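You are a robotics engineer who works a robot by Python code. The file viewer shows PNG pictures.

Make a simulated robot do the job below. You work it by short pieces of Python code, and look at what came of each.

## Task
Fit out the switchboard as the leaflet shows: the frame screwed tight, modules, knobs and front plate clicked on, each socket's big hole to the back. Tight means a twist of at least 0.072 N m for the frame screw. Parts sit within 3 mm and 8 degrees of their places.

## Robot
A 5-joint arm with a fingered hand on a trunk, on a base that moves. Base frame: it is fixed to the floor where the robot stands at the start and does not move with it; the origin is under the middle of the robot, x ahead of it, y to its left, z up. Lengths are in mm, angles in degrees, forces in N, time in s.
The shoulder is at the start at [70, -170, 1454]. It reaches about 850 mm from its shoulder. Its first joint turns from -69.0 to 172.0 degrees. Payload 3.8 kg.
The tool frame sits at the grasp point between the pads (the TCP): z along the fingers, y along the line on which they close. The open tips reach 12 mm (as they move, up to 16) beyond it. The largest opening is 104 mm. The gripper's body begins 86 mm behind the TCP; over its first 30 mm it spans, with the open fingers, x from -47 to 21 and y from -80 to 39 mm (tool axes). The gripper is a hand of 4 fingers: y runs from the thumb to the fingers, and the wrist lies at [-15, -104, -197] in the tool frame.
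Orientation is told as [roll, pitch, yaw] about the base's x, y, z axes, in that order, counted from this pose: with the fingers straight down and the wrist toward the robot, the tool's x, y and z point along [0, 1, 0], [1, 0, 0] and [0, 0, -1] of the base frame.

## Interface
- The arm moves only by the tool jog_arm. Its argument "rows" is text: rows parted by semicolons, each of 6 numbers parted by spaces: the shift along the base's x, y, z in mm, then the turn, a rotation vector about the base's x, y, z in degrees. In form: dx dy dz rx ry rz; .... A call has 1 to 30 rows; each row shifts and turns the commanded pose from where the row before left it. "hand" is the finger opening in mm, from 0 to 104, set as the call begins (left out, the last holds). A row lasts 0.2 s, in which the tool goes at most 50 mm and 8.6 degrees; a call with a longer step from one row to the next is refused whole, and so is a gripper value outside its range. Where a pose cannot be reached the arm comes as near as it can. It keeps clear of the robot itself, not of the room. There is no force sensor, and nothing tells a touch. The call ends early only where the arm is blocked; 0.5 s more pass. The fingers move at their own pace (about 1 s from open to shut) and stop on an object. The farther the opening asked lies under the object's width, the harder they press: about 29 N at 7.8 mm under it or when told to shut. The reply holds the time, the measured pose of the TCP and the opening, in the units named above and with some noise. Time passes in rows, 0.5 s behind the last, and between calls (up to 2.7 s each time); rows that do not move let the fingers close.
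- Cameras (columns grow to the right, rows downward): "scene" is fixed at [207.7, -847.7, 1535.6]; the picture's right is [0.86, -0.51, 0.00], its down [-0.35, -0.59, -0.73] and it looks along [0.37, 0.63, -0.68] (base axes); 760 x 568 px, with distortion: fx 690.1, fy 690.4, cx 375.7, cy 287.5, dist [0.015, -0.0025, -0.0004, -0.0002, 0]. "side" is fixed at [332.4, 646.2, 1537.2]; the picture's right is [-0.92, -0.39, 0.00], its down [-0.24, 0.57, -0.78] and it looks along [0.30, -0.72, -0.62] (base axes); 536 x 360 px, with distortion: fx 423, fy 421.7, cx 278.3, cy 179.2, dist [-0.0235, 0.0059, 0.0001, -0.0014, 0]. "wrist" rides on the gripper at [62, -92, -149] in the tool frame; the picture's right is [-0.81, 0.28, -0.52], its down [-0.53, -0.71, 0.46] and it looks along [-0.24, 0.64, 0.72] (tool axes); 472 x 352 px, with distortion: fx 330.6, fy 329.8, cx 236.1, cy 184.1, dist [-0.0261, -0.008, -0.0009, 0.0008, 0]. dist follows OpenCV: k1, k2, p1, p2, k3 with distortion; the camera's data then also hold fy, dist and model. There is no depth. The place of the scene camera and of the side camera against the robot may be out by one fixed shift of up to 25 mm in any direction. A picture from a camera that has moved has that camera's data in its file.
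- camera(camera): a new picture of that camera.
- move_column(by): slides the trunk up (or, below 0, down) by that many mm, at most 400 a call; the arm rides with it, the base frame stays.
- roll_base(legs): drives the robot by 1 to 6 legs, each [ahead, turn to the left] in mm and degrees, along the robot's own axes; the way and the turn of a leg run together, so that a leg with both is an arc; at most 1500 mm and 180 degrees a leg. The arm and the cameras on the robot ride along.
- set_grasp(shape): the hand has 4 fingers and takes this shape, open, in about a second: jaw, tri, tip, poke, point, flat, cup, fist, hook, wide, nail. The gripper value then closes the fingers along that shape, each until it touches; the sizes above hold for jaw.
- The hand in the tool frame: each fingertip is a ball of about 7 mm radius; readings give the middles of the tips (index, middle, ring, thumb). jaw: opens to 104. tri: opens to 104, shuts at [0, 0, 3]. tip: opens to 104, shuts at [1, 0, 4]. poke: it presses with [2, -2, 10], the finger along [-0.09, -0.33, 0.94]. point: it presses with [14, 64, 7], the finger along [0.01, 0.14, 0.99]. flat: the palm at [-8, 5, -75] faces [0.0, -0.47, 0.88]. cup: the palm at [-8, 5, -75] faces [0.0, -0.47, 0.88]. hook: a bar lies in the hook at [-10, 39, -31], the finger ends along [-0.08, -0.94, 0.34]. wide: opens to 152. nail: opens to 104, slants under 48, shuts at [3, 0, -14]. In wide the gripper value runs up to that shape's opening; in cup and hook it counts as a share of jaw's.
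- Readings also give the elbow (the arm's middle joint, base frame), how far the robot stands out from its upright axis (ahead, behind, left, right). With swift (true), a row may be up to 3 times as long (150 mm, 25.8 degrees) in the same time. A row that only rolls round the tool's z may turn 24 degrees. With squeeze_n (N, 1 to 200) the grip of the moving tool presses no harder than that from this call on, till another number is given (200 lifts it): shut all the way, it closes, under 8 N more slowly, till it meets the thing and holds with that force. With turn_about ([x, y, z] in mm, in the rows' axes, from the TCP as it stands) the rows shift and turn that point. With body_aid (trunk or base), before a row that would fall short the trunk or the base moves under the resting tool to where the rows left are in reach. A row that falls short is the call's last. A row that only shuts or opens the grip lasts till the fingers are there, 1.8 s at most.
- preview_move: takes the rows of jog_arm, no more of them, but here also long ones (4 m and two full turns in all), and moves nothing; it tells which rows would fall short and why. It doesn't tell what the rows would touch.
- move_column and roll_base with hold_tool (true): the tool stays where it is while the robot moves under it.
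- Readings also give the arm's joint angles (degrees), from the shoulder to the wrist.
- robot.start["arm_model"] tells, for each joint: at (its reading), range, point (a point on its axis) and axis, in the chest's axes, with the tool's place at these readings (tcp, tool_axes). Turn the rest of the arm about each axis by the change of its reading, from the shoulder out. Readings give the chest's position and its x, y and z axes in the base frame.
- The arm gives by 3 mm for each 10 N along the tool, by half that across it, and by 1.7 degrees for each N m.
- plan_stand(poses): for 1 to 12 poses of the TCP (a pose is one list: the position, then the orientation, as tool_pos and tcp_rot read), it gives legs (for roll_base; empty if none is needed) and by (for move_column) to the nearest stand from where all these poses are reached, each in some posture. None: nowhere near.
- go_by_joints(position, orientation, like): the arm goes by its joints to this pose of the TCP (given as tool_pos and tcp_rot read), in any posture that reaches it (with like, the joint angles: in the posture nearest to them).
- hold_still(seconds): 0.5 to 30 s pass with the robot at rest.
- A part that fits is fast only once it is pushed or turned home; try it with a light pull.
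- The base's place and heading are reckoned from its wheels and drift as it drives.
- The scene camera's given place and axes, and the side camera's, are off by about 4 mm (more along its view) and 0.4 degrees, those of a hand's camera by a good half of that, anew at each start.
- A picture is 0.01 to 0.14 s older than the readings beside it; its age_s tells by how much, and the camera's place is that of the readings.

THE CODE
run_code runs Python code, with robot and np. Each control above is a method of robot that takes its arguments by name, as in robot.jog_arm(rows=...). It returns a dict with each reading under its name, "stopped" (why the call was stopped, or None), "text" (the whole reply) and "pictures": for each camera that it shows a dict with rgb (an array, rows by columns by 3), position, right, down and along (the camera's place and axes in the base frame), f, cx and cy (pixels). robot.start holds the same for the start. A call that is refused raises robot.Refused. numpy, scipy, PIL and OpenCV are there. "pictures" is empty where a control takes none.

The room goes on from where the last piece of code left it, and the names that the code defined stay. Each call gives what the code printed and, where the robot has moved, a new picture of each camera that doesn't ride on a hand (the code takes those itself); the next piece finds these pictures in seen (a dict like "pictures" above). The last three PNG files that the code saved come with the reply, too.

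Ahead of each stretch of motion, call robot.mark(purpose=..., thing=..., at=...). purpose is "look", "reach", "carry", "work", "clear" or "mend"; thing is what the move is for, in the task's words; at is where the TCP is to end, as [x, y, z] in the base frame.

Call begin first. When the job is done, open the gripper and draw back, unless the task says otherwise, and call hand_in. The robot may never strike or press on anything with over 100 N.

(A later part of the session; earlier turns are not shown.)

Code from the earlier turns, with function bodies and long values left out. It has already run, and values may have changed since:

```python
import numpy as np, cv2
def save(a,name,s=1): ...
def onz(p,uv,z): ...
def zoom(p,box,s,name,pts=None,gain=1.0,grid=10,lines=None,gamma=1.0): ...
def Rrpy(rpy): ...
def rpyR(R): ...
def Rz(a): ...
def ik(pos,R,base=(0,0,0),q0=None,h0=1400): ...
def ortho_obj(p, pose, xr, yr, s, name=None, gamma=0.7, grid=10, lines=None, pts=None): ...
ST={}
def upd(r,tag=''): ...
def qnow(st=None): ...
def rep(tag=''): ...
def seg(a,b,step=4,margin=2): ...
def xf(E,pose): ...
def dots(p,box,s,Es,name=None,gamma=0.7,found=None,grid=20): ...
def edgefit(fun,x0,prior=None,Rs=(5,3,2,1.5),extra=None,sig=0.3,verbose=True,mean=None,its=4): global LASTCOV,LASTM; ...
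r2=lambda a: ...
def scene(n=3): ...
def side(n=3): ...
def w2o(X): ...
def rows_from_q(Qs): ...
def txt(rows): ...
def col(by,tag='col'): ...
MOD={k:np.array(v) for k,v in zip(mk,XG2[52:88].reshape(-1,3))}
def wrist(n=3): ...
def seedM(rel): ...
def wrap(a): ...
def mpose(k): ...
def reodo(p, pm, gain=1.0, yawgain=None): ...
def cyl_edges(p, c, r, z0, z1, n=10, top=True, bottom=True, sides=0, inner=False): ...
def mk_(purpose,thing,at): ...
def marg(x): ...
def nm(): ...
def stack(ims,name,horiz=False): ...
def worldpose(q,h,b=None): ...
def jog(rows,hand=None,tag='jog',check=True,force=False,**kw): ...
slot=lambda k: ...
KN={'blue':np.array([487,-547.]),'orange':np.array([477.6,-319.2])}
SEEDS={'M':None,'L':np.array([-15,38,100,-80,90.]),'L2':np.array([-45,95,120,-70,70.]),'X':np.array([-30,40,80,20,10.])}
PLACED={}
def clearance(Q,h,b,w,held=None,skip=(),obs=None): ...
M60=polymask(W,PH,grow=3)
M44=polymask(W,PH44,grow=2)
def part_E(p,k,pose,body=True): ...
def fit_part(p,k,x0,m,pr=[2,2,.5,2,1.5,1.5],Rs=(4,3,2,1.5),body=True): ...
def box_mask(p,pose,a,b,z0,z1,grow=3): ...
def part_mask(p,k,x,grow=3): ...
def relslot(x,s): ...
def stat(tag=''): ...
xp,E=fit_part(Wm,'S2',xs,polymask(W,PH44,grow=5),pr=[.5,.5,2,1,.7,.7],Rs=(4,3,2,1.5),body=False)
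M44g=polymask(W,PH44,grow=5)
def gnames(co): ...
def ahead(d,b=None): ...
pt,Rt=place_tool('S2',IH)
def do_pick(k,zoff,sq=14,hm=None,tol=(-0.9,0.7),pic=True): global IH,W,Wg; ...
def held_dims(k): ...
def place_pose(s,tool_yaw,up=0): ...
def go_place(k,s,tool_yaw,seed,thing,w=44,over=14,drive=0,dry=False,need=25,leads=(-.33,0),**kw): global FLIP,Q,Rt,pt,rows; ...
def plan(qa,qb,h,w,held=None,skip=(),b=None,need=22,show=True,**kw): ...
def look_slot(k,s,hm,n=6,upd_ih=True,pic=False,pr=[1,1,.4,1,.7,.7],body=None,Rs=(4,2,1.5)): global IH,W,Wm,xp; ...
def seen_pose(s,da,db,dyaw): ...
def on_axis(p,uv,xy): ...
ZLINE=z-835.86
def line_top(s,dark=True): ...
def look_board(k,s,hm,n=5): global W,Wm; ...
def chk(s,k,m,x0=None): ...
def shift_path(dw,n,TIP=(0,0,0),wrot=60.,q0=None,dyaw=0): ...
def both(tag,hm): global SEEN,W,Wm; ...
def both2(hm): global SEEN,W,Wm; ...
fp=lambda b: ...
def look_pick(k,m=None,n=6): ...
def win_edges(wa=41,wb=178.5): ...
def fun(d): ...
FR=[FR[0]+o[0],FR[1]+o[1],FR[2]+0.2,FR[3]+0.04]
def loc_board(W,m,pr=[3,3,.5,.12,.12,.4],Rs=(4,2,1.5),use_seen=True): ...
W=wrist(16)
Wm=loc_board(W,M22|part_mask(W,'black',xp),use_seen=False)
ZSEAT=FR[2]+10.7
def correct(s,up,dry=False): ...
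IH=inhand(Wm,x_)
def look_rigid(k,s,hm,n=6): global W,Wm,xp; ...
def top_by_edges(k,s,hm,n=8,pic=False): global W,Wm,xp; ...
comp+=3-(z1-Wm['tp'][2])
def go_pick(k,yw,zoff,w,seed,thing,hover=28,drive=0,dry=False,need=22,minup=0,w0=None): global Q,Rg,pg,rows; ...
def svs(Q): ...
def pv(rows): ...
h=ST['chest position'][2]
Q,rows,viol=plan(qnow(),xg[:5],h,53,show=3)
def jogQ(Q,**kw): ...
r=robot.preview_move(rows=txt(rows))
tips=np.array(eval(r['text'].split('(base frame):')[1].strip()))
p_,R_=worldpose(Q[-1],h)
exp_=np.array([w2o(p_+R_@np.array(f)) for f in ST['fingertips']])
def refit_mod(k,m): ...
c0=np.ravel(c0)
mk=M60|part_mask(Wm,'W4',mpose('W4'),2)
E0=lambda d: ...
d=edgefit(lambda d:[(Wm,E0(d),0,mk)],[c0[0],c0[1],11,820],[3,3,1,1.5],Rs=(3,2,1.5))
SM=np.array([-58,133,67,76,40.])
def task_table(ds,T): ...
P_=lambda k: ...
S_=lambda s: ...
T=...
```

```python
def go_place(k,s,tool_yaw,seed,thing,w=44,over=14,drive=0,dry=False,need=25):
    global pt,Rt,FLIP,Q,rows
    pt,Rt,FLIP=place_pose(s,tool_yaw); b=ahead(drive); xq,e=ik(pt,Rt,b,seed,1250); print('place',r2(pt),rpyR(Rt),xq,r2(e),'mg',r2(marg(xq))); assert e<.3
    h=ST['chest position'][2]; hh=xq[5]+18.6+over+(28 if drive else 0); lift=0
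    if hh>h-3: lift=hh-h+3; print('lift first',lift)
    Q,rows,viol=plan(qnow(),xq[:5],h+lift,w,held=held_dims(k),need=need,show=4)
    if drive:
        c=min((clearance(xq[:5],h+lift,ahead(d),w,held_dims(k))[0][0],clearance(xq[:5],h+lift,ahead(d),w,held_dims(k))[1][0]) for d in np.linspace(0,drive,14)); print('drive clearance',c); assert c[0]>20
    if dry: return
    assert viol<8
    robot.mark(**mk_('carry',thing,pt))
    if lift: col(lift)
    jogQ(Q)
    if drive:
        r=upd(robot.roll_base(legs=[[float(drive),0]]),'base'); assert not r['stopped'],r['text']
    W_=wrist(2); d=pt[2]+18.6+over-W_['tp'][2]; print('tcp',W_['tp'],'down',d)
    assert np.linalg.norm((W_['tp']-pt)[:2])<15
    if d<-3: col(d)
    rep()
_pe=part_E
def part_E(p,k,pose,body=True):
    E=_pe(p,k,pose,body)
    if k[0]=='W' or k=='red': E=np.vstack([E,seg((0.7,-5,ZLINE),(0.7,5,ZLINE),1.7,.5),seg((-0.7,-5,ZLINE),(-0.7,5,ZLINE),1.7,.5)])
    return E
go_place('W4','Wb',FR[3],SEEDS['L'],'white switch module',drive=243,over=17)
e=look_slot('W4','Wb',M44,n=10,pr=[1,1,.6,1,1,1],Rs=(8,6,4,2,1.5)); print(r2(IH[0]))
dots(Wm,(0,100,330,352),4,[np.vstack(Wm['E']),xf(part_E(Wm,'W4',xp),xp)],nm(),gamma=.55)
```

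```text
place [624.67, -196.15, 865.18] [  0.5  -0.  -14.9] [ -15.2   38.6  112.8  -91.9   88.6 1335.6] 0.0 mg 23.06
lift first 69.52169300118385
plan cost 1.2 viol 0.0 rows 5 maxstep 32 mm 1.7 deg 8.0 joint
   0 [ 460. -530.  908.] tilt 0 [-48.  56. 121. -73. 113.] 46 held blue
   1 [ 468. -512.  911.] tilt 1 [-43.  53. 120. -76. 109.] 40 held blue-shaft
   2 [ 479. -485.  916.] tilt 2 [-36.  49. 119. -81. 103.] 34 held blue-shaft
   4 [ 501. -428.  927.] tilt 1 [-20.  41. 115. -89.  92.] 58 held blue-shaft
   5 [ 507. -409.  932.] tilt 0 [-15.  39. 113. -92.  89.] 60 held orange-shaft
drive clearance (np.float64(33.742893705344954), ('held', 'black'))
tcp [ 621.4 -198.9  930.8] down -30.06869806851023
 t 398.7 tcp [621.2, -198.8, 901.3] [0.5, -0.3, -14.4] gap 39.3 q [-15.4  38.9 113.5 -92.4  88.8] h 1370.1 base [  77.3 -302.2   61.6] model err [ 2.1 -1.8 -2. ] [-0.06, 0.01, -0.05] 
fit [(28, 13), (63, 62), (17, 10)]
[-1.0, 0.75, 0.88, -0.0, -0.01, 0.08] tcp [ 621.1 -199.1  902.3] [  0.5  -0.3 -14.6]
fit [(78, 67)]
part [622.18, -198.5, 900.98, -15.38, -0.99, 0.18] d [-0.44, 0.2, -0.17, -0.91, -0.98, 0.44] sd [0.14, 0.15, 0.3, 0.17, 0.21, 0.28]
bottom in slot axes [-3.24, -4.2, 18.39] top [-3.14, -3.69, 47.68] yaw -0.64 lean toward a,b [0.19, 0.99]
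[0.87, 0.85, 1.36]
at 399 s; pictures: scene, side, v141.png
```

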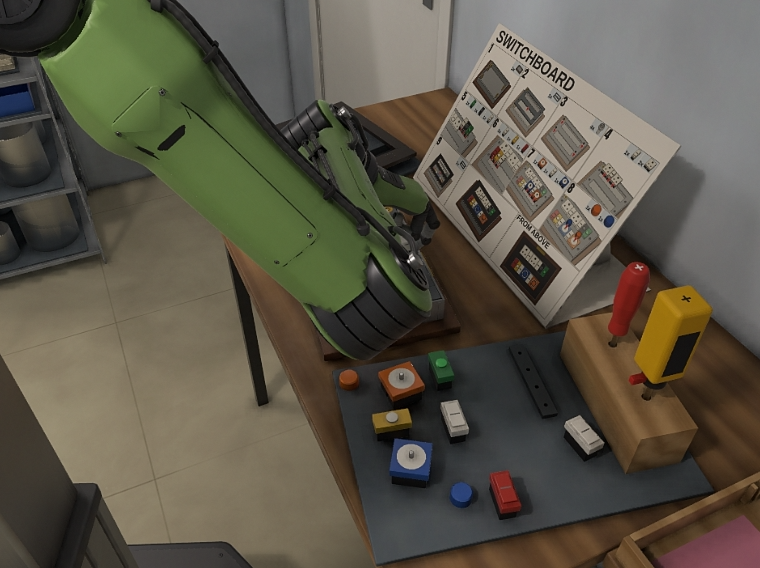

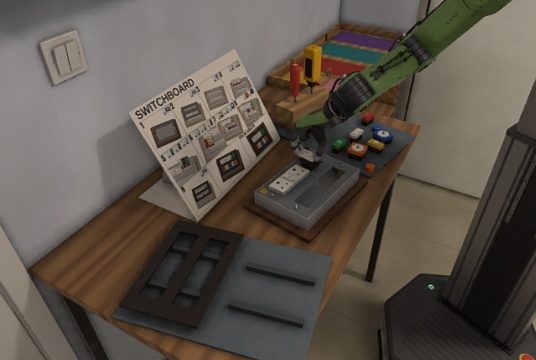

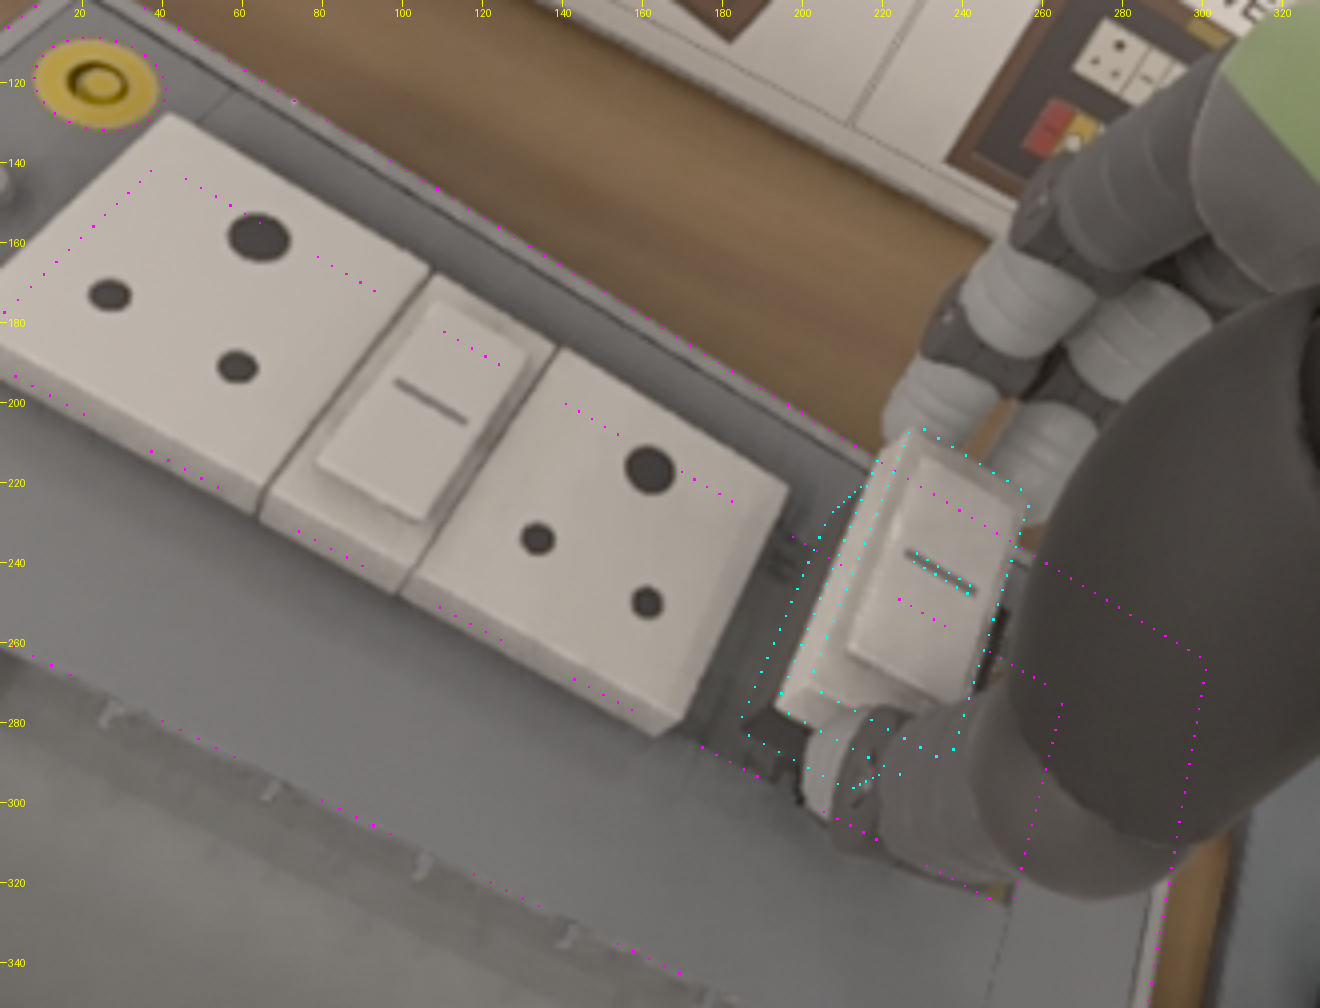

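```python
mm=M44|part_mask(W,'W4',xp)
for s_ in ('S1','S2'): chk(s_,PLACED[s_],mm|box_mask(Wm,np.r_[slot('Wa')[:2],ZSEAT,FR[3]],45,21,-10,3,1))
line_top('Wa')
ortho_obj(Wm,FR,(-30,85),(-125,60),8,nm(),gamma=.6,lines=[[(-25,b),(-5,b)] for b in (22.5,0,-22.5,-45)]+[[(50,b),(85,b)] for b in (-120,-89.25)])
```

```text
fit [(134, 129)]
part [635.4, -163.4, 862.8, -15.37, 0.55, -0.61] d [0.66, -0.32, -1.2, -0.63, 0.55, -0.61] sd [0.1, 0.06, 0.22, 0.11, 0.26, 0.21]
bottom in slot axes [1.04, 0.14, -19.8] top [0.72, -0.14, 9.5] yaw -0.63 lean toward a,b [-0.62, -0.54]
fit [(95, 93)]
part [652.71, -97.51, 863.82, -14.57, -0.32, 0.78] d [0.8, 0.29, -0.18, 0.17, -0.32, 0.78] sd [0.17, 0.06, 0.33, 0.14, 0.31, 0.23]
bottom in slot axes [0.3, 0.32, -18.78] top [0.7, 0.49, 10.52] yaw 0.17 lean toward a,b [0.78, 0.32]
line [107.04, 199.9] 56 top 11.88 miss 0.03
at 399 s; pictures: v142.png
```

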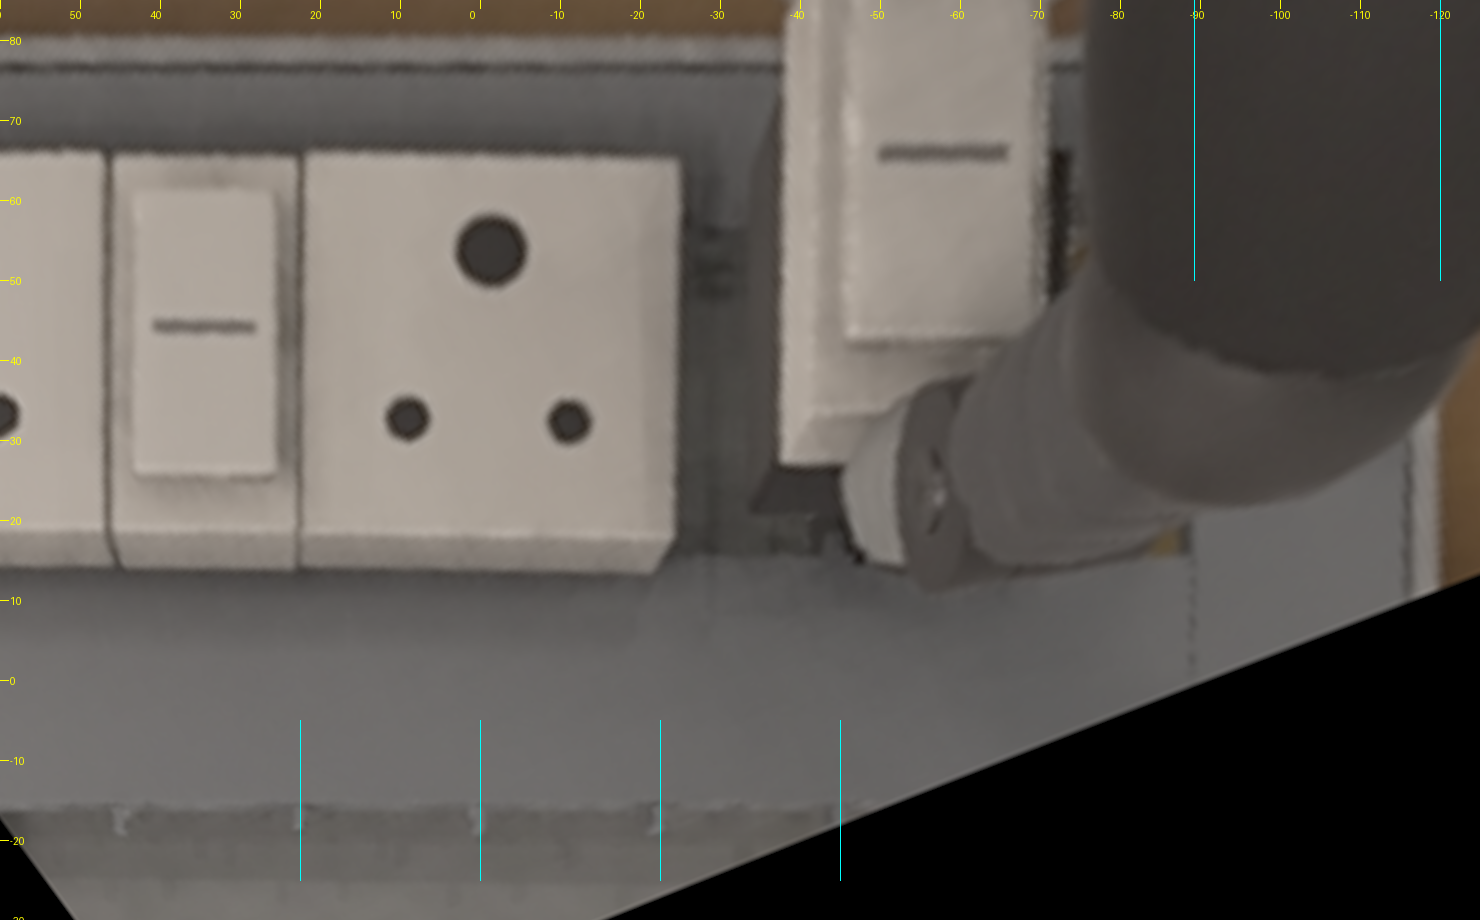

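```python
reodo(W,Wm,0.8,0.3)
SEEN={'S1':np.r_[seen_pose('S1',0.15,0.05,-0.55)],'S2':seen_pose('S2',0.45,0.4,0.25)}
correct('Wb',13.0); stat()
e=look_slot('W4','Wb',M44,n=10,pr=[.7,.7,.3,.7,.5,.5],pic=True); print(r2(IH[0]))
```

```text
joint dz -2.1 column -3.3 [-0.14, 0.21, -0.71, 2.0, 0.25] 1
 t 400.0 z 895.7 rot [1.4, -0.5, -13.8] gap 38.6 tips [8.5, 26.8, 3.7] [-8.5, 27.2, 4.2] [-1.2, -27.2, 3.3] trunk 122.0
fit [(33, 17), (65, 65), (20, 9), (48, 48), (48, 41)]
[-0.96, -1.09, 0.11, -0.07, -0.09, 0.0] tcp [ 624.9 -196.4  895.8] [  1.4  -0.5 -14.1]
fit [(82, 64)]
part [625.91, -196.09, 894.65, -13.33, 0.61, 0.08] d [-0.03, -0.36, 0.16, 1.52, 0.68, 0.11] sd [0.11, 0.11, 0.22, 0.16, 0.18, 0.25]
bottom in slot axes [-0.19, -0.11, 12.06] top [-0.15, -0.42, 41.35] yaw 1.41 lean toward a,b [0.1, -0.61]
[0.51, 0.91, 1.19]
at 400 s; pictures: scene, side, v143.png
```

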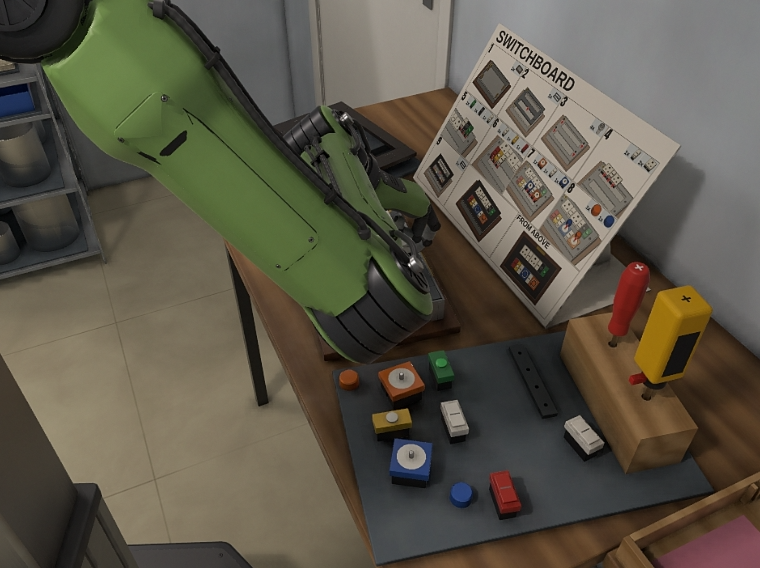

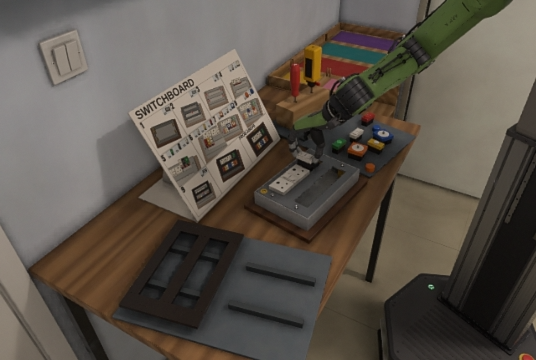

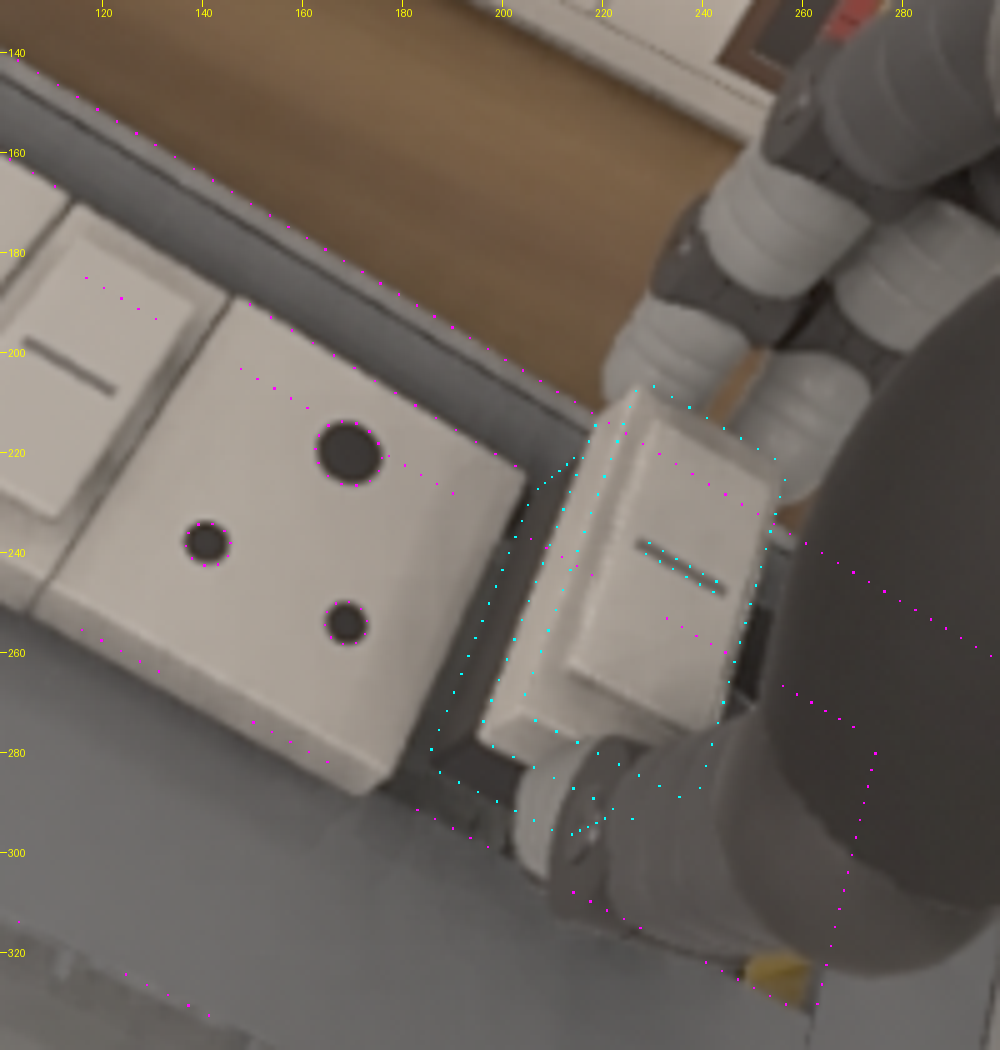

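```python
def enter(k,s,hm,depth=3.5):
    global e
    z1=Wm['tp'][2]; dd=e[2]+depth; col(-dd); stat('in'); e=look_slot(k,s,hm,n=6,upd_ih=False,pr=[1,1,.8,1.5,1.5,1.5],body=False,pic=True); c=dd-(z1-Wm['tp'][2]); print('compression',c); return e[2]<-2 and c<1.6
print(enter('W4','Wb',M44))
```

```text
in t 400.8 z 880.9 rot [1.5, -0.3, -14.0] gap 38.5 tips [8.5, 26.8, 3.7] [-8.5, 27.2, 4.2] [-1.2, -27.2, 3.3] trunk 138.0
fit [(23, 12), (65, 65), (18, 8), (48, 45), (48, 42)]
[-0.38, -0.77, 0.83, -0.11, -0.04, 0.12] tcp [ 624.9 -196.5  881.1] [  1.4  -0.3 -14.1]
fit [(62, 57)]
part [626.0, -196.42, 880.35, -13.34, 4.6, -0.17] d [0.05, -0.21, 0.43, -0.01, 3.94, -0.45] sd [0.22, 0.18, 0.37, 0.28, 0.34, 0.69]
bottom in slot axes [0.05, 1.64, -2.15] top [0.02, -0.71, 27.05] yaw 1.4 lean toward a,b [-0.05, -4.6]
compression 0.8268492201026447
True
at 401 s; pictures: scene, side, v144.png
```

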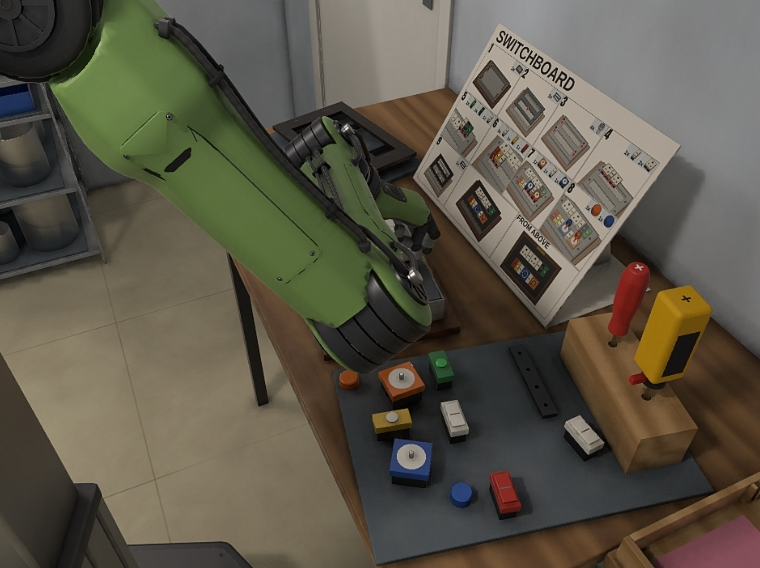

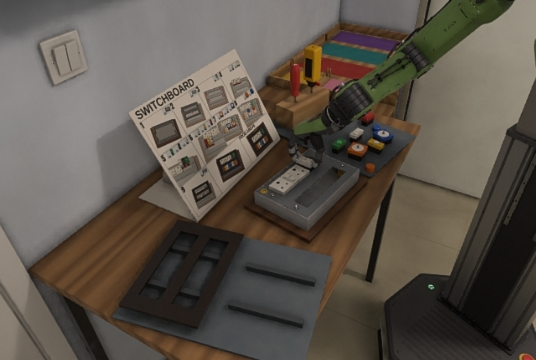

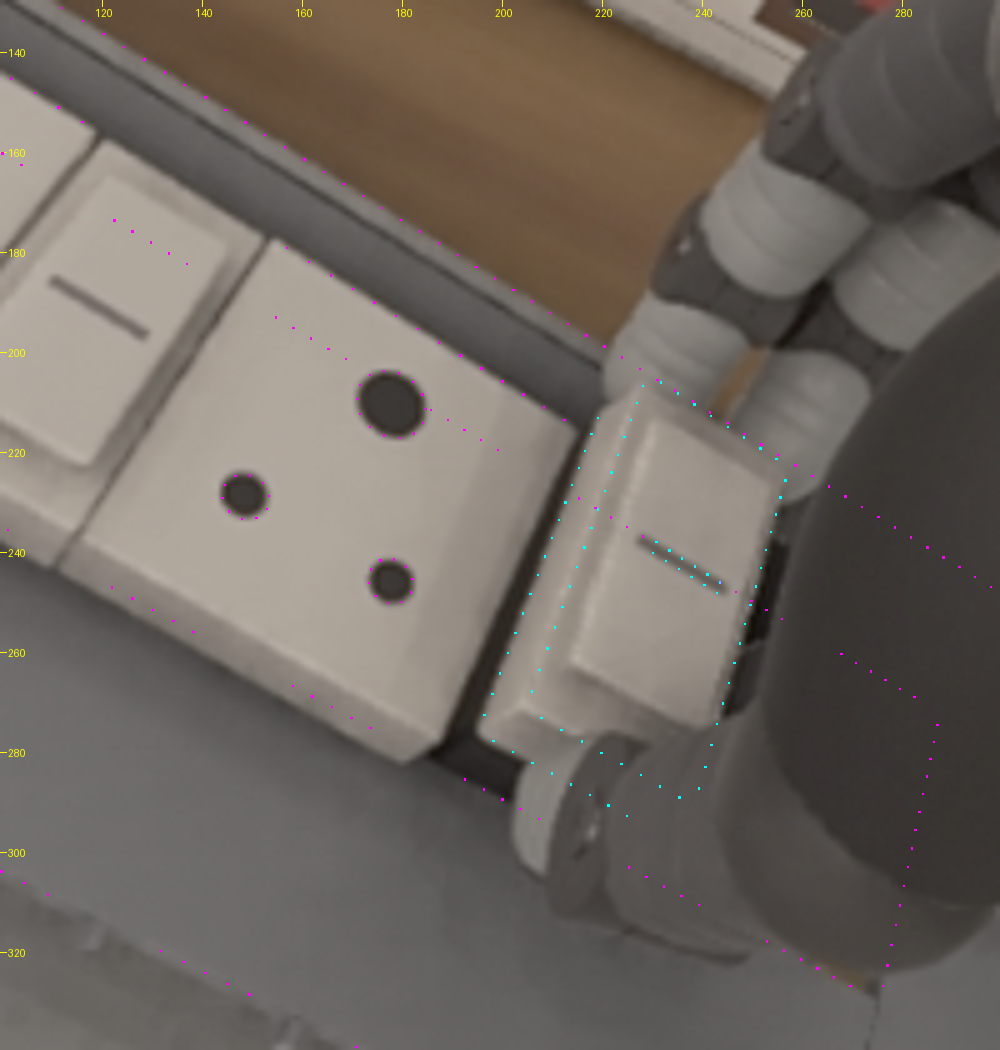

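```python
Q=shift_path(Rz(FR[3])@[0,0.5,0],1,TIP=IH[0],dyaw=-1.3); jog(rows_from_q(Q)); stat()
e=look_rigid('W4','Wb',M44,8)
dots(Wm,(160,180,280,310),7,[np.vstack(Wm['E']),Wm['EP']],nm(),gamma=.5)
```

```text
end q [-14.9  38.6 112.2 -91.2  89.6] turn [0.1, 0.21, -1.26] miss 0.0
 t 401.2 z 879.7 rot [1.4, 0.0, -14.8] gap 38.5 tips [8.5, 26.8, 3.7] [-8.5, 27.2, 4.2] [-0.5, -27.2, 2.6] trunk 138.0
fit [(22, 10), (64, 63), (18, 9), (47, 43), (48, 40)]
[0.19, -0.35, 0.65, -0.03, -0.07, 0.04] tcp [ 625.2 -195.9  880. ] [  1.5   0.  -15.1]
fit [(60, 47)]
part [626.39, -195.49, 878.88, -14.48, 0.86, 0.55] d [0.15, 0.07, 0.08, -0.18, 0.17, -0.02] sd [0.12, 0.12, 0.22, 0.19, 0.27, 0.28]
bottom in slot axes [-0.11, 0.72, -3.72] top [0.17, 0.28, 25.58] yaw 0.26 lean toward a,b [0.56, -0.86]
at 401 s; pictures: scene, side, v145.png
```

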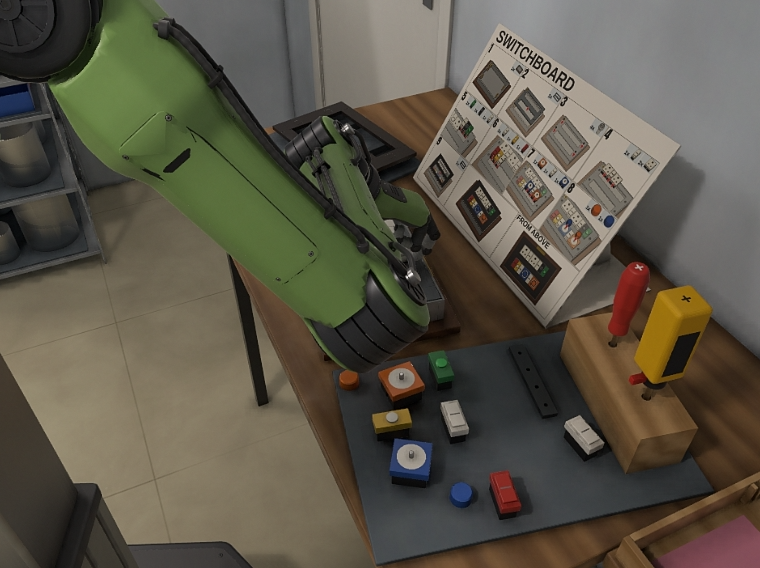

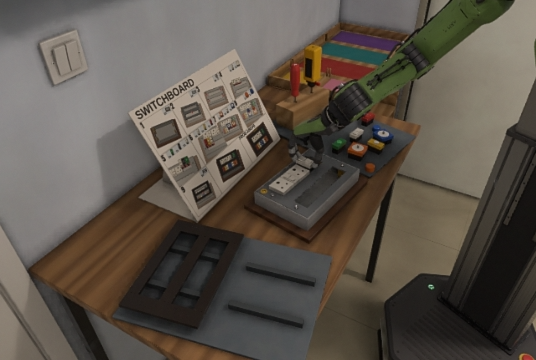

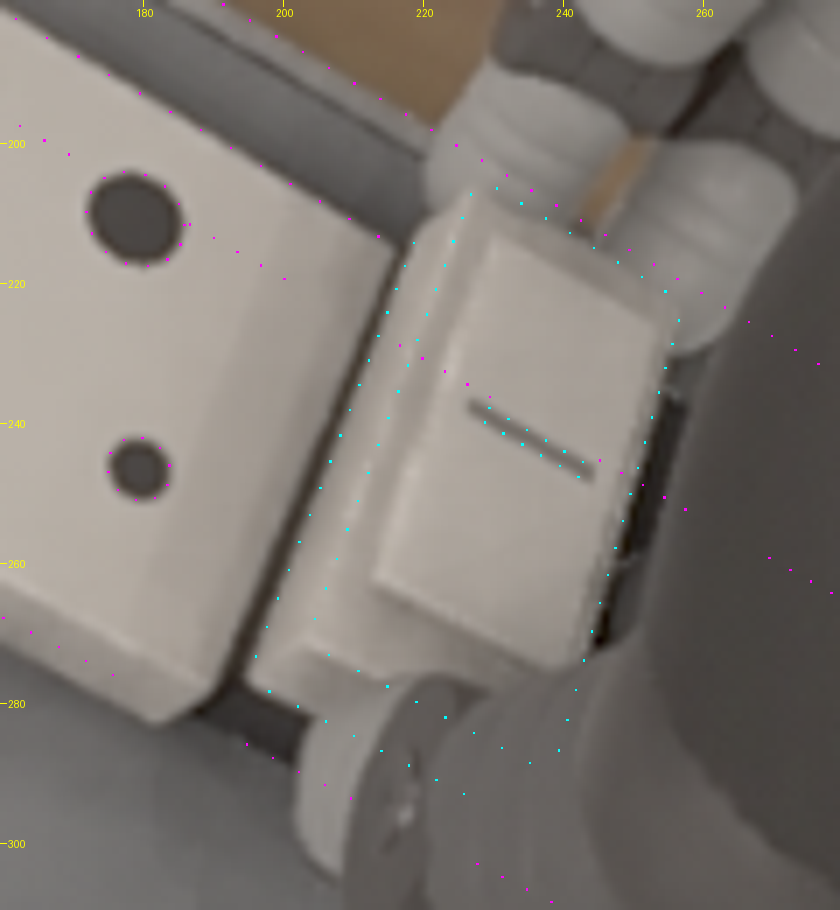

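```python
def press_x(k,s,thing,extra=4.0):
    global comp
    robot.mark(**mk_('work',thing,Wm['tp']-[0,0,15]))
    z1=Wm['tp'][2]; dd=z1-(FR[2]+12.2)+extra; col(-dd); stat('press'); look_board(k,s,M44g); comp=dd-(z1-Wm['tp'][2]); print('compression',r2(comp))
def look_board(k,s,hm,n=6):
    global W,Wm
    W=wrist(n); Wm=loc_board(W,hm|part_mask(W,k,np.r_[slot(s)[:2],ZSEAT,FR[3]])); print('tcp over frame',r2(Wm['tp'][2]-FR[2]))
press_x('W4','Wb','white switch module'); line_top('Wb'); zoom(W,(150,170,290,310),6,nm(),gamma=.6)
```

```text
press t 402.1 z 866.8 rot [1.6, -0.5, -14.9] gap 39.9 tips [8.1, 26.9, 3.7] [-8.5, 27.2, 4.2] [-1.9, -26.7, 2.9] trunk 156.0
fit [(15, 14), (63, 63), (18, 9), (46, 42), (48, 37)]
[0.07, -0.97, 0.14, -0.07, -0.09, 0.04] tcp [ 624.7 -195.4  867.1] [  1.6  -0.6 -15.1]
tcp over frame 13.79
compression 5.59
line [237.17, 241.23] 57 top 13.68 miss 0.51
at 402 s; pictures: scene, side, v146.png
```

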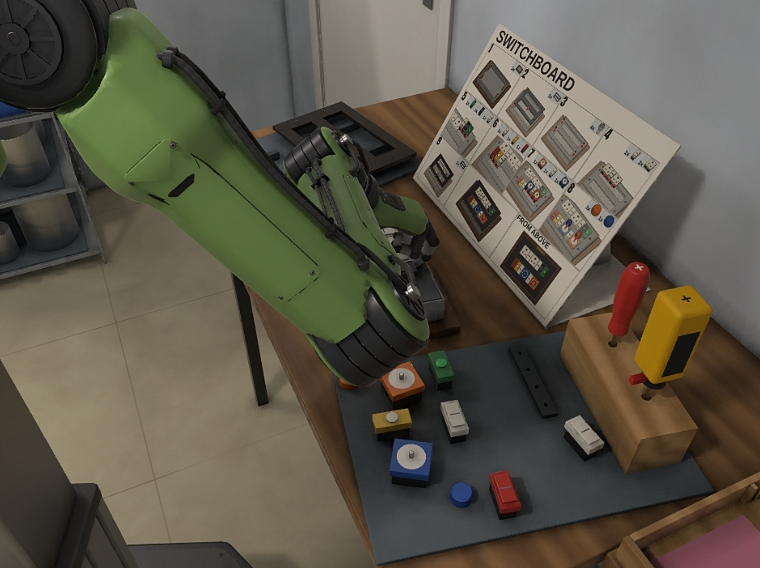

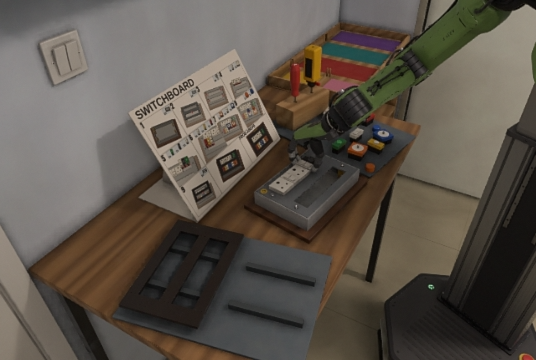

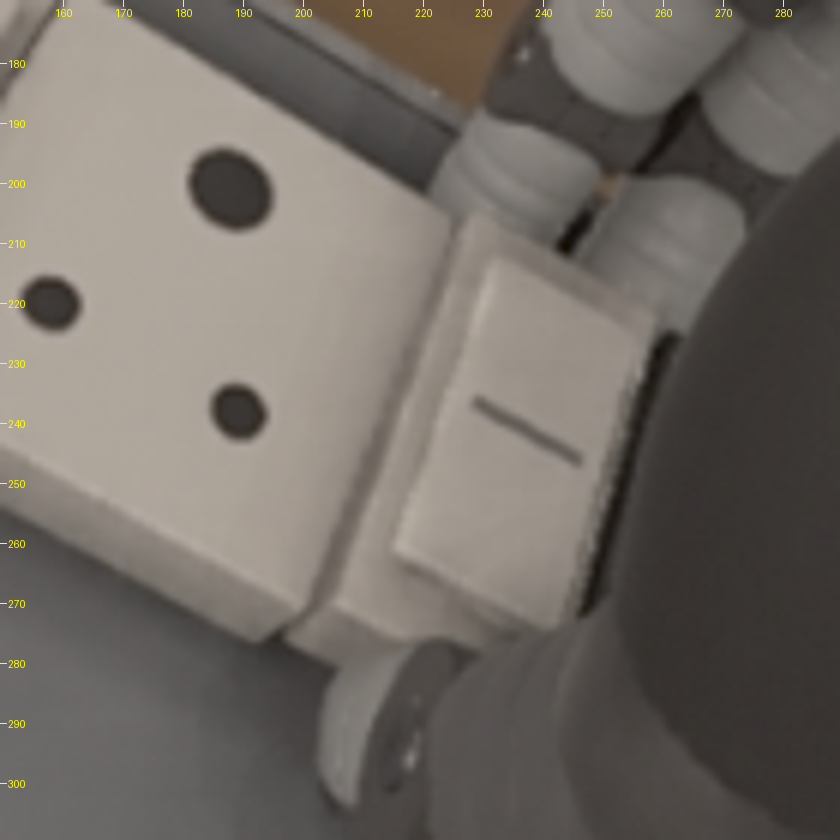

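```python
z1=Wm['tp'][2]; col(-2.5); stat('press'); look_board('W4','Wb',M44g); comp+=2.5-(z1-Wm['tp'][2]); print(comp); line_top('Wb'); zoom(W,(150,170,290,310),6,nm(),gamma=.6)
```

```text
press t 402.9 z 864.3 rot [1.8, -0.5, -14.9] gap 38.3 tips [8.5, 24.8, 3.7] [-8.7, 26.4, 3.2] [0.8, -23.2, 1.3] trunk 159.0
fit [(18, 17), (64, 64), (18, 9), (18, 6), (48, 36)]
[-0.31, -0.65, 0.38, -0.02, -0.02, 0.09] tcp [ 623.2 -194.7  865. ] [  1.8  -0.5 -15.2]
tcp over frame 11.75
6.048304331146483
line [239.39, 240.0] 56 top 11.91 miss 0.29
at 404 s; pictures: scene, side, v147.png
```

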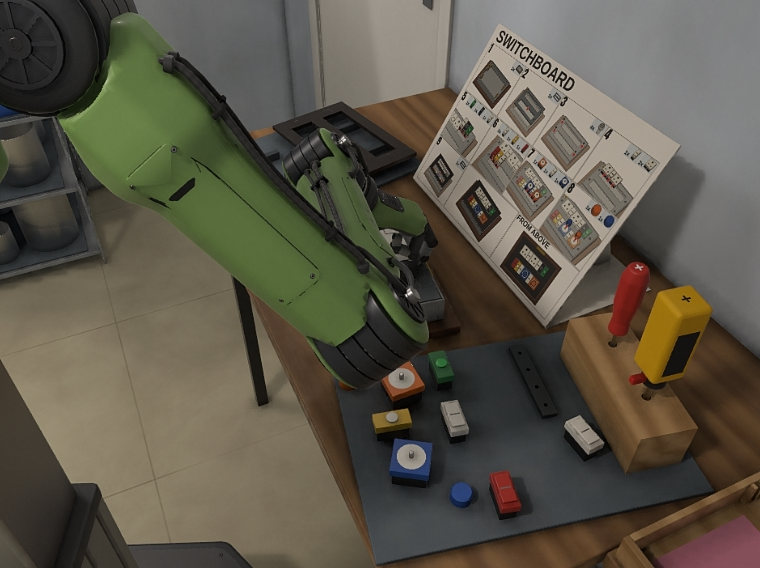

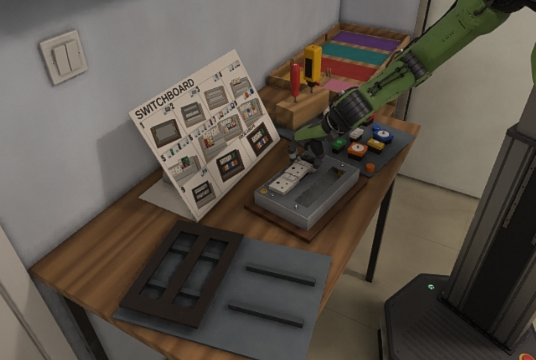

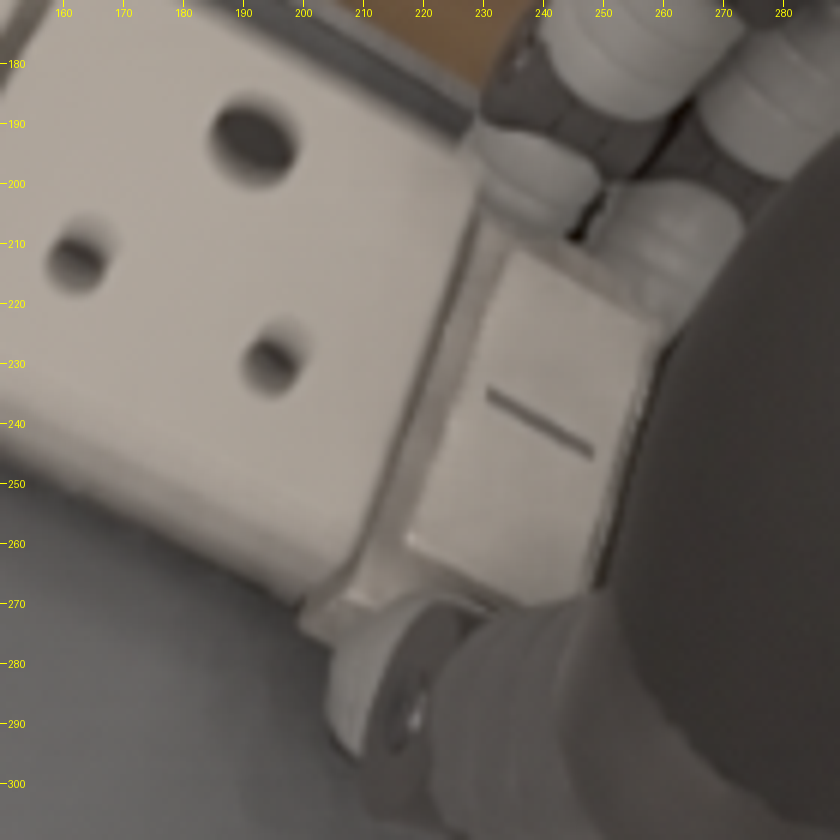

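```python
W=wrist(6); mm=M44g|part_mask(W,'W4',np.r_[slot('Wb')[:2],ZSEAT,FR[3]],1); Wm=loc_board(W,mm|box_mask(W,np.r_[slot('S1')[:2],ZSEAT,FR[3]],50,50,-10,10,3),use_seen=False)
best=None
for dz_ in (2,4,6):
    x0=SEEN['S1']+[0,0,dz_,0]; x2,E2=fit_part(Wm,'S2',x0,mm,pr=[1,1,2,1,3,3],Rs=(5,3,2,1.5),body=False); relslot(x2,'S1')
line_top('Wb'); line_top('Wa'); stat()
Dn=side(10)
stack([dots(Wm,(20,100,300,330),4,[np.vstack(Wm['E']),E2],None,gamma=.6),zoom(Dn,(250,140,340,210),9,None,gamma=.7)],nm(),True)
```

```text
fit [(20, 20), (49, 49), (17, 11)]
[0.51, 0.6, 1.06, -0.03, -0.01, 0.06] tcp [ 623.8 -193.7  865.3] [  1.8  -0.5 -15.1]
fit [(57, 43)]
part [635.47, -161.93, 866.98, -14.02, -1.21, -0.45] d [0.57, 1.14, 0.98, 1.27, -1.21, -0.45] sd [0.25, 0.09, 0.51, 0.14, 0.32, 1.72]
bottom in slot axes [0.65, 0.69, -15.62] top [0.41, 1.3, 13.68] yaw 0.72 lean toward a,b [-0.47, 1.2]
fit [(57, 46)]
part [635.06, -161.83, 867.83, -14.01, -0.99, -2.48] d [0.16, 1.25, -0.17, 1.28, -0.99, -2.48] sd [0.22, 0.08, 0.43, 0.14, 0.32, 0.84]
bottom in slot axes [1.27, 0.81, -14.74] top [-0.01, 1.3, 14.53] yaw 0.73 lean toward a,b [-2.49, 0.96]
fit [(70, 52)]
part [632.22, -160.99, 873.87, -14.08, -0.87, -9.31] d [-2.68, 2.08, 3.87, 1.21, -0.87, -9.31] sd [0.21, 0.07, 0.6, 0.15, 0.32, 1.44]
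bottom in slot axes [1.77, 0.99, -8.34] top [-2.97, 1.38, 20.57] yaw 0.66 lean toward a,b [-9.28, 0.76]
line [237.52, 240.23] 55 top 10.18 miss 1.33
line [129.94, 176.89] 68 top 12.65 miss 0.92
 t 402.9 z 864.3 rot [1.8, -0.5, -14.9] gap 38.3 tips [8.5, 24.8, 3.7] [-8.7, 26.4, 3.2] [0.8, -23.2, 1.3] trunk 159.0
at 408 s; pictures: v148.png
```

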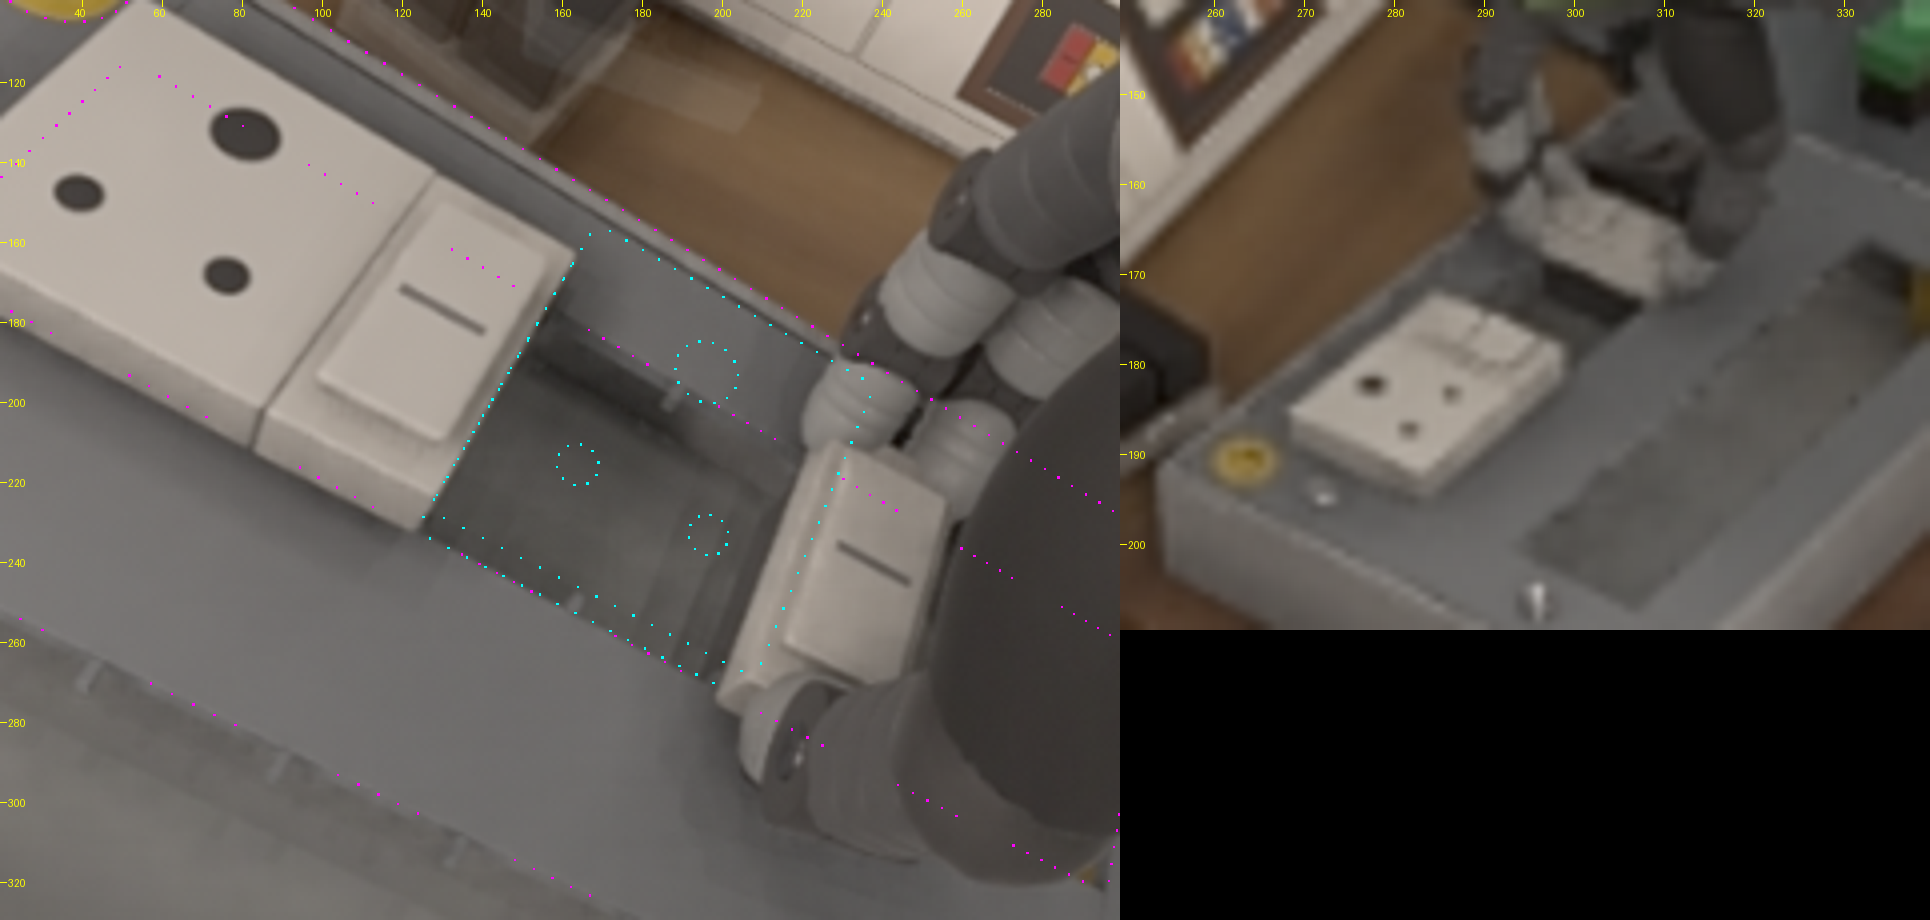

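```python
W=wrist(4); S=scene(6); Dn=side(6); print(ST['clock'])
save(W,'w_now.png',2); zoom(S,(0,0,760,568),2,'s_now.png',gamma=.7,grid=0); zoom(Dn,(0,0,536,360),3,'d_now.png',gamma=.7,grid=0)
```

```text
402.9
at 408 s; pictures: w_now.png, s_now.png, d_now.png
```

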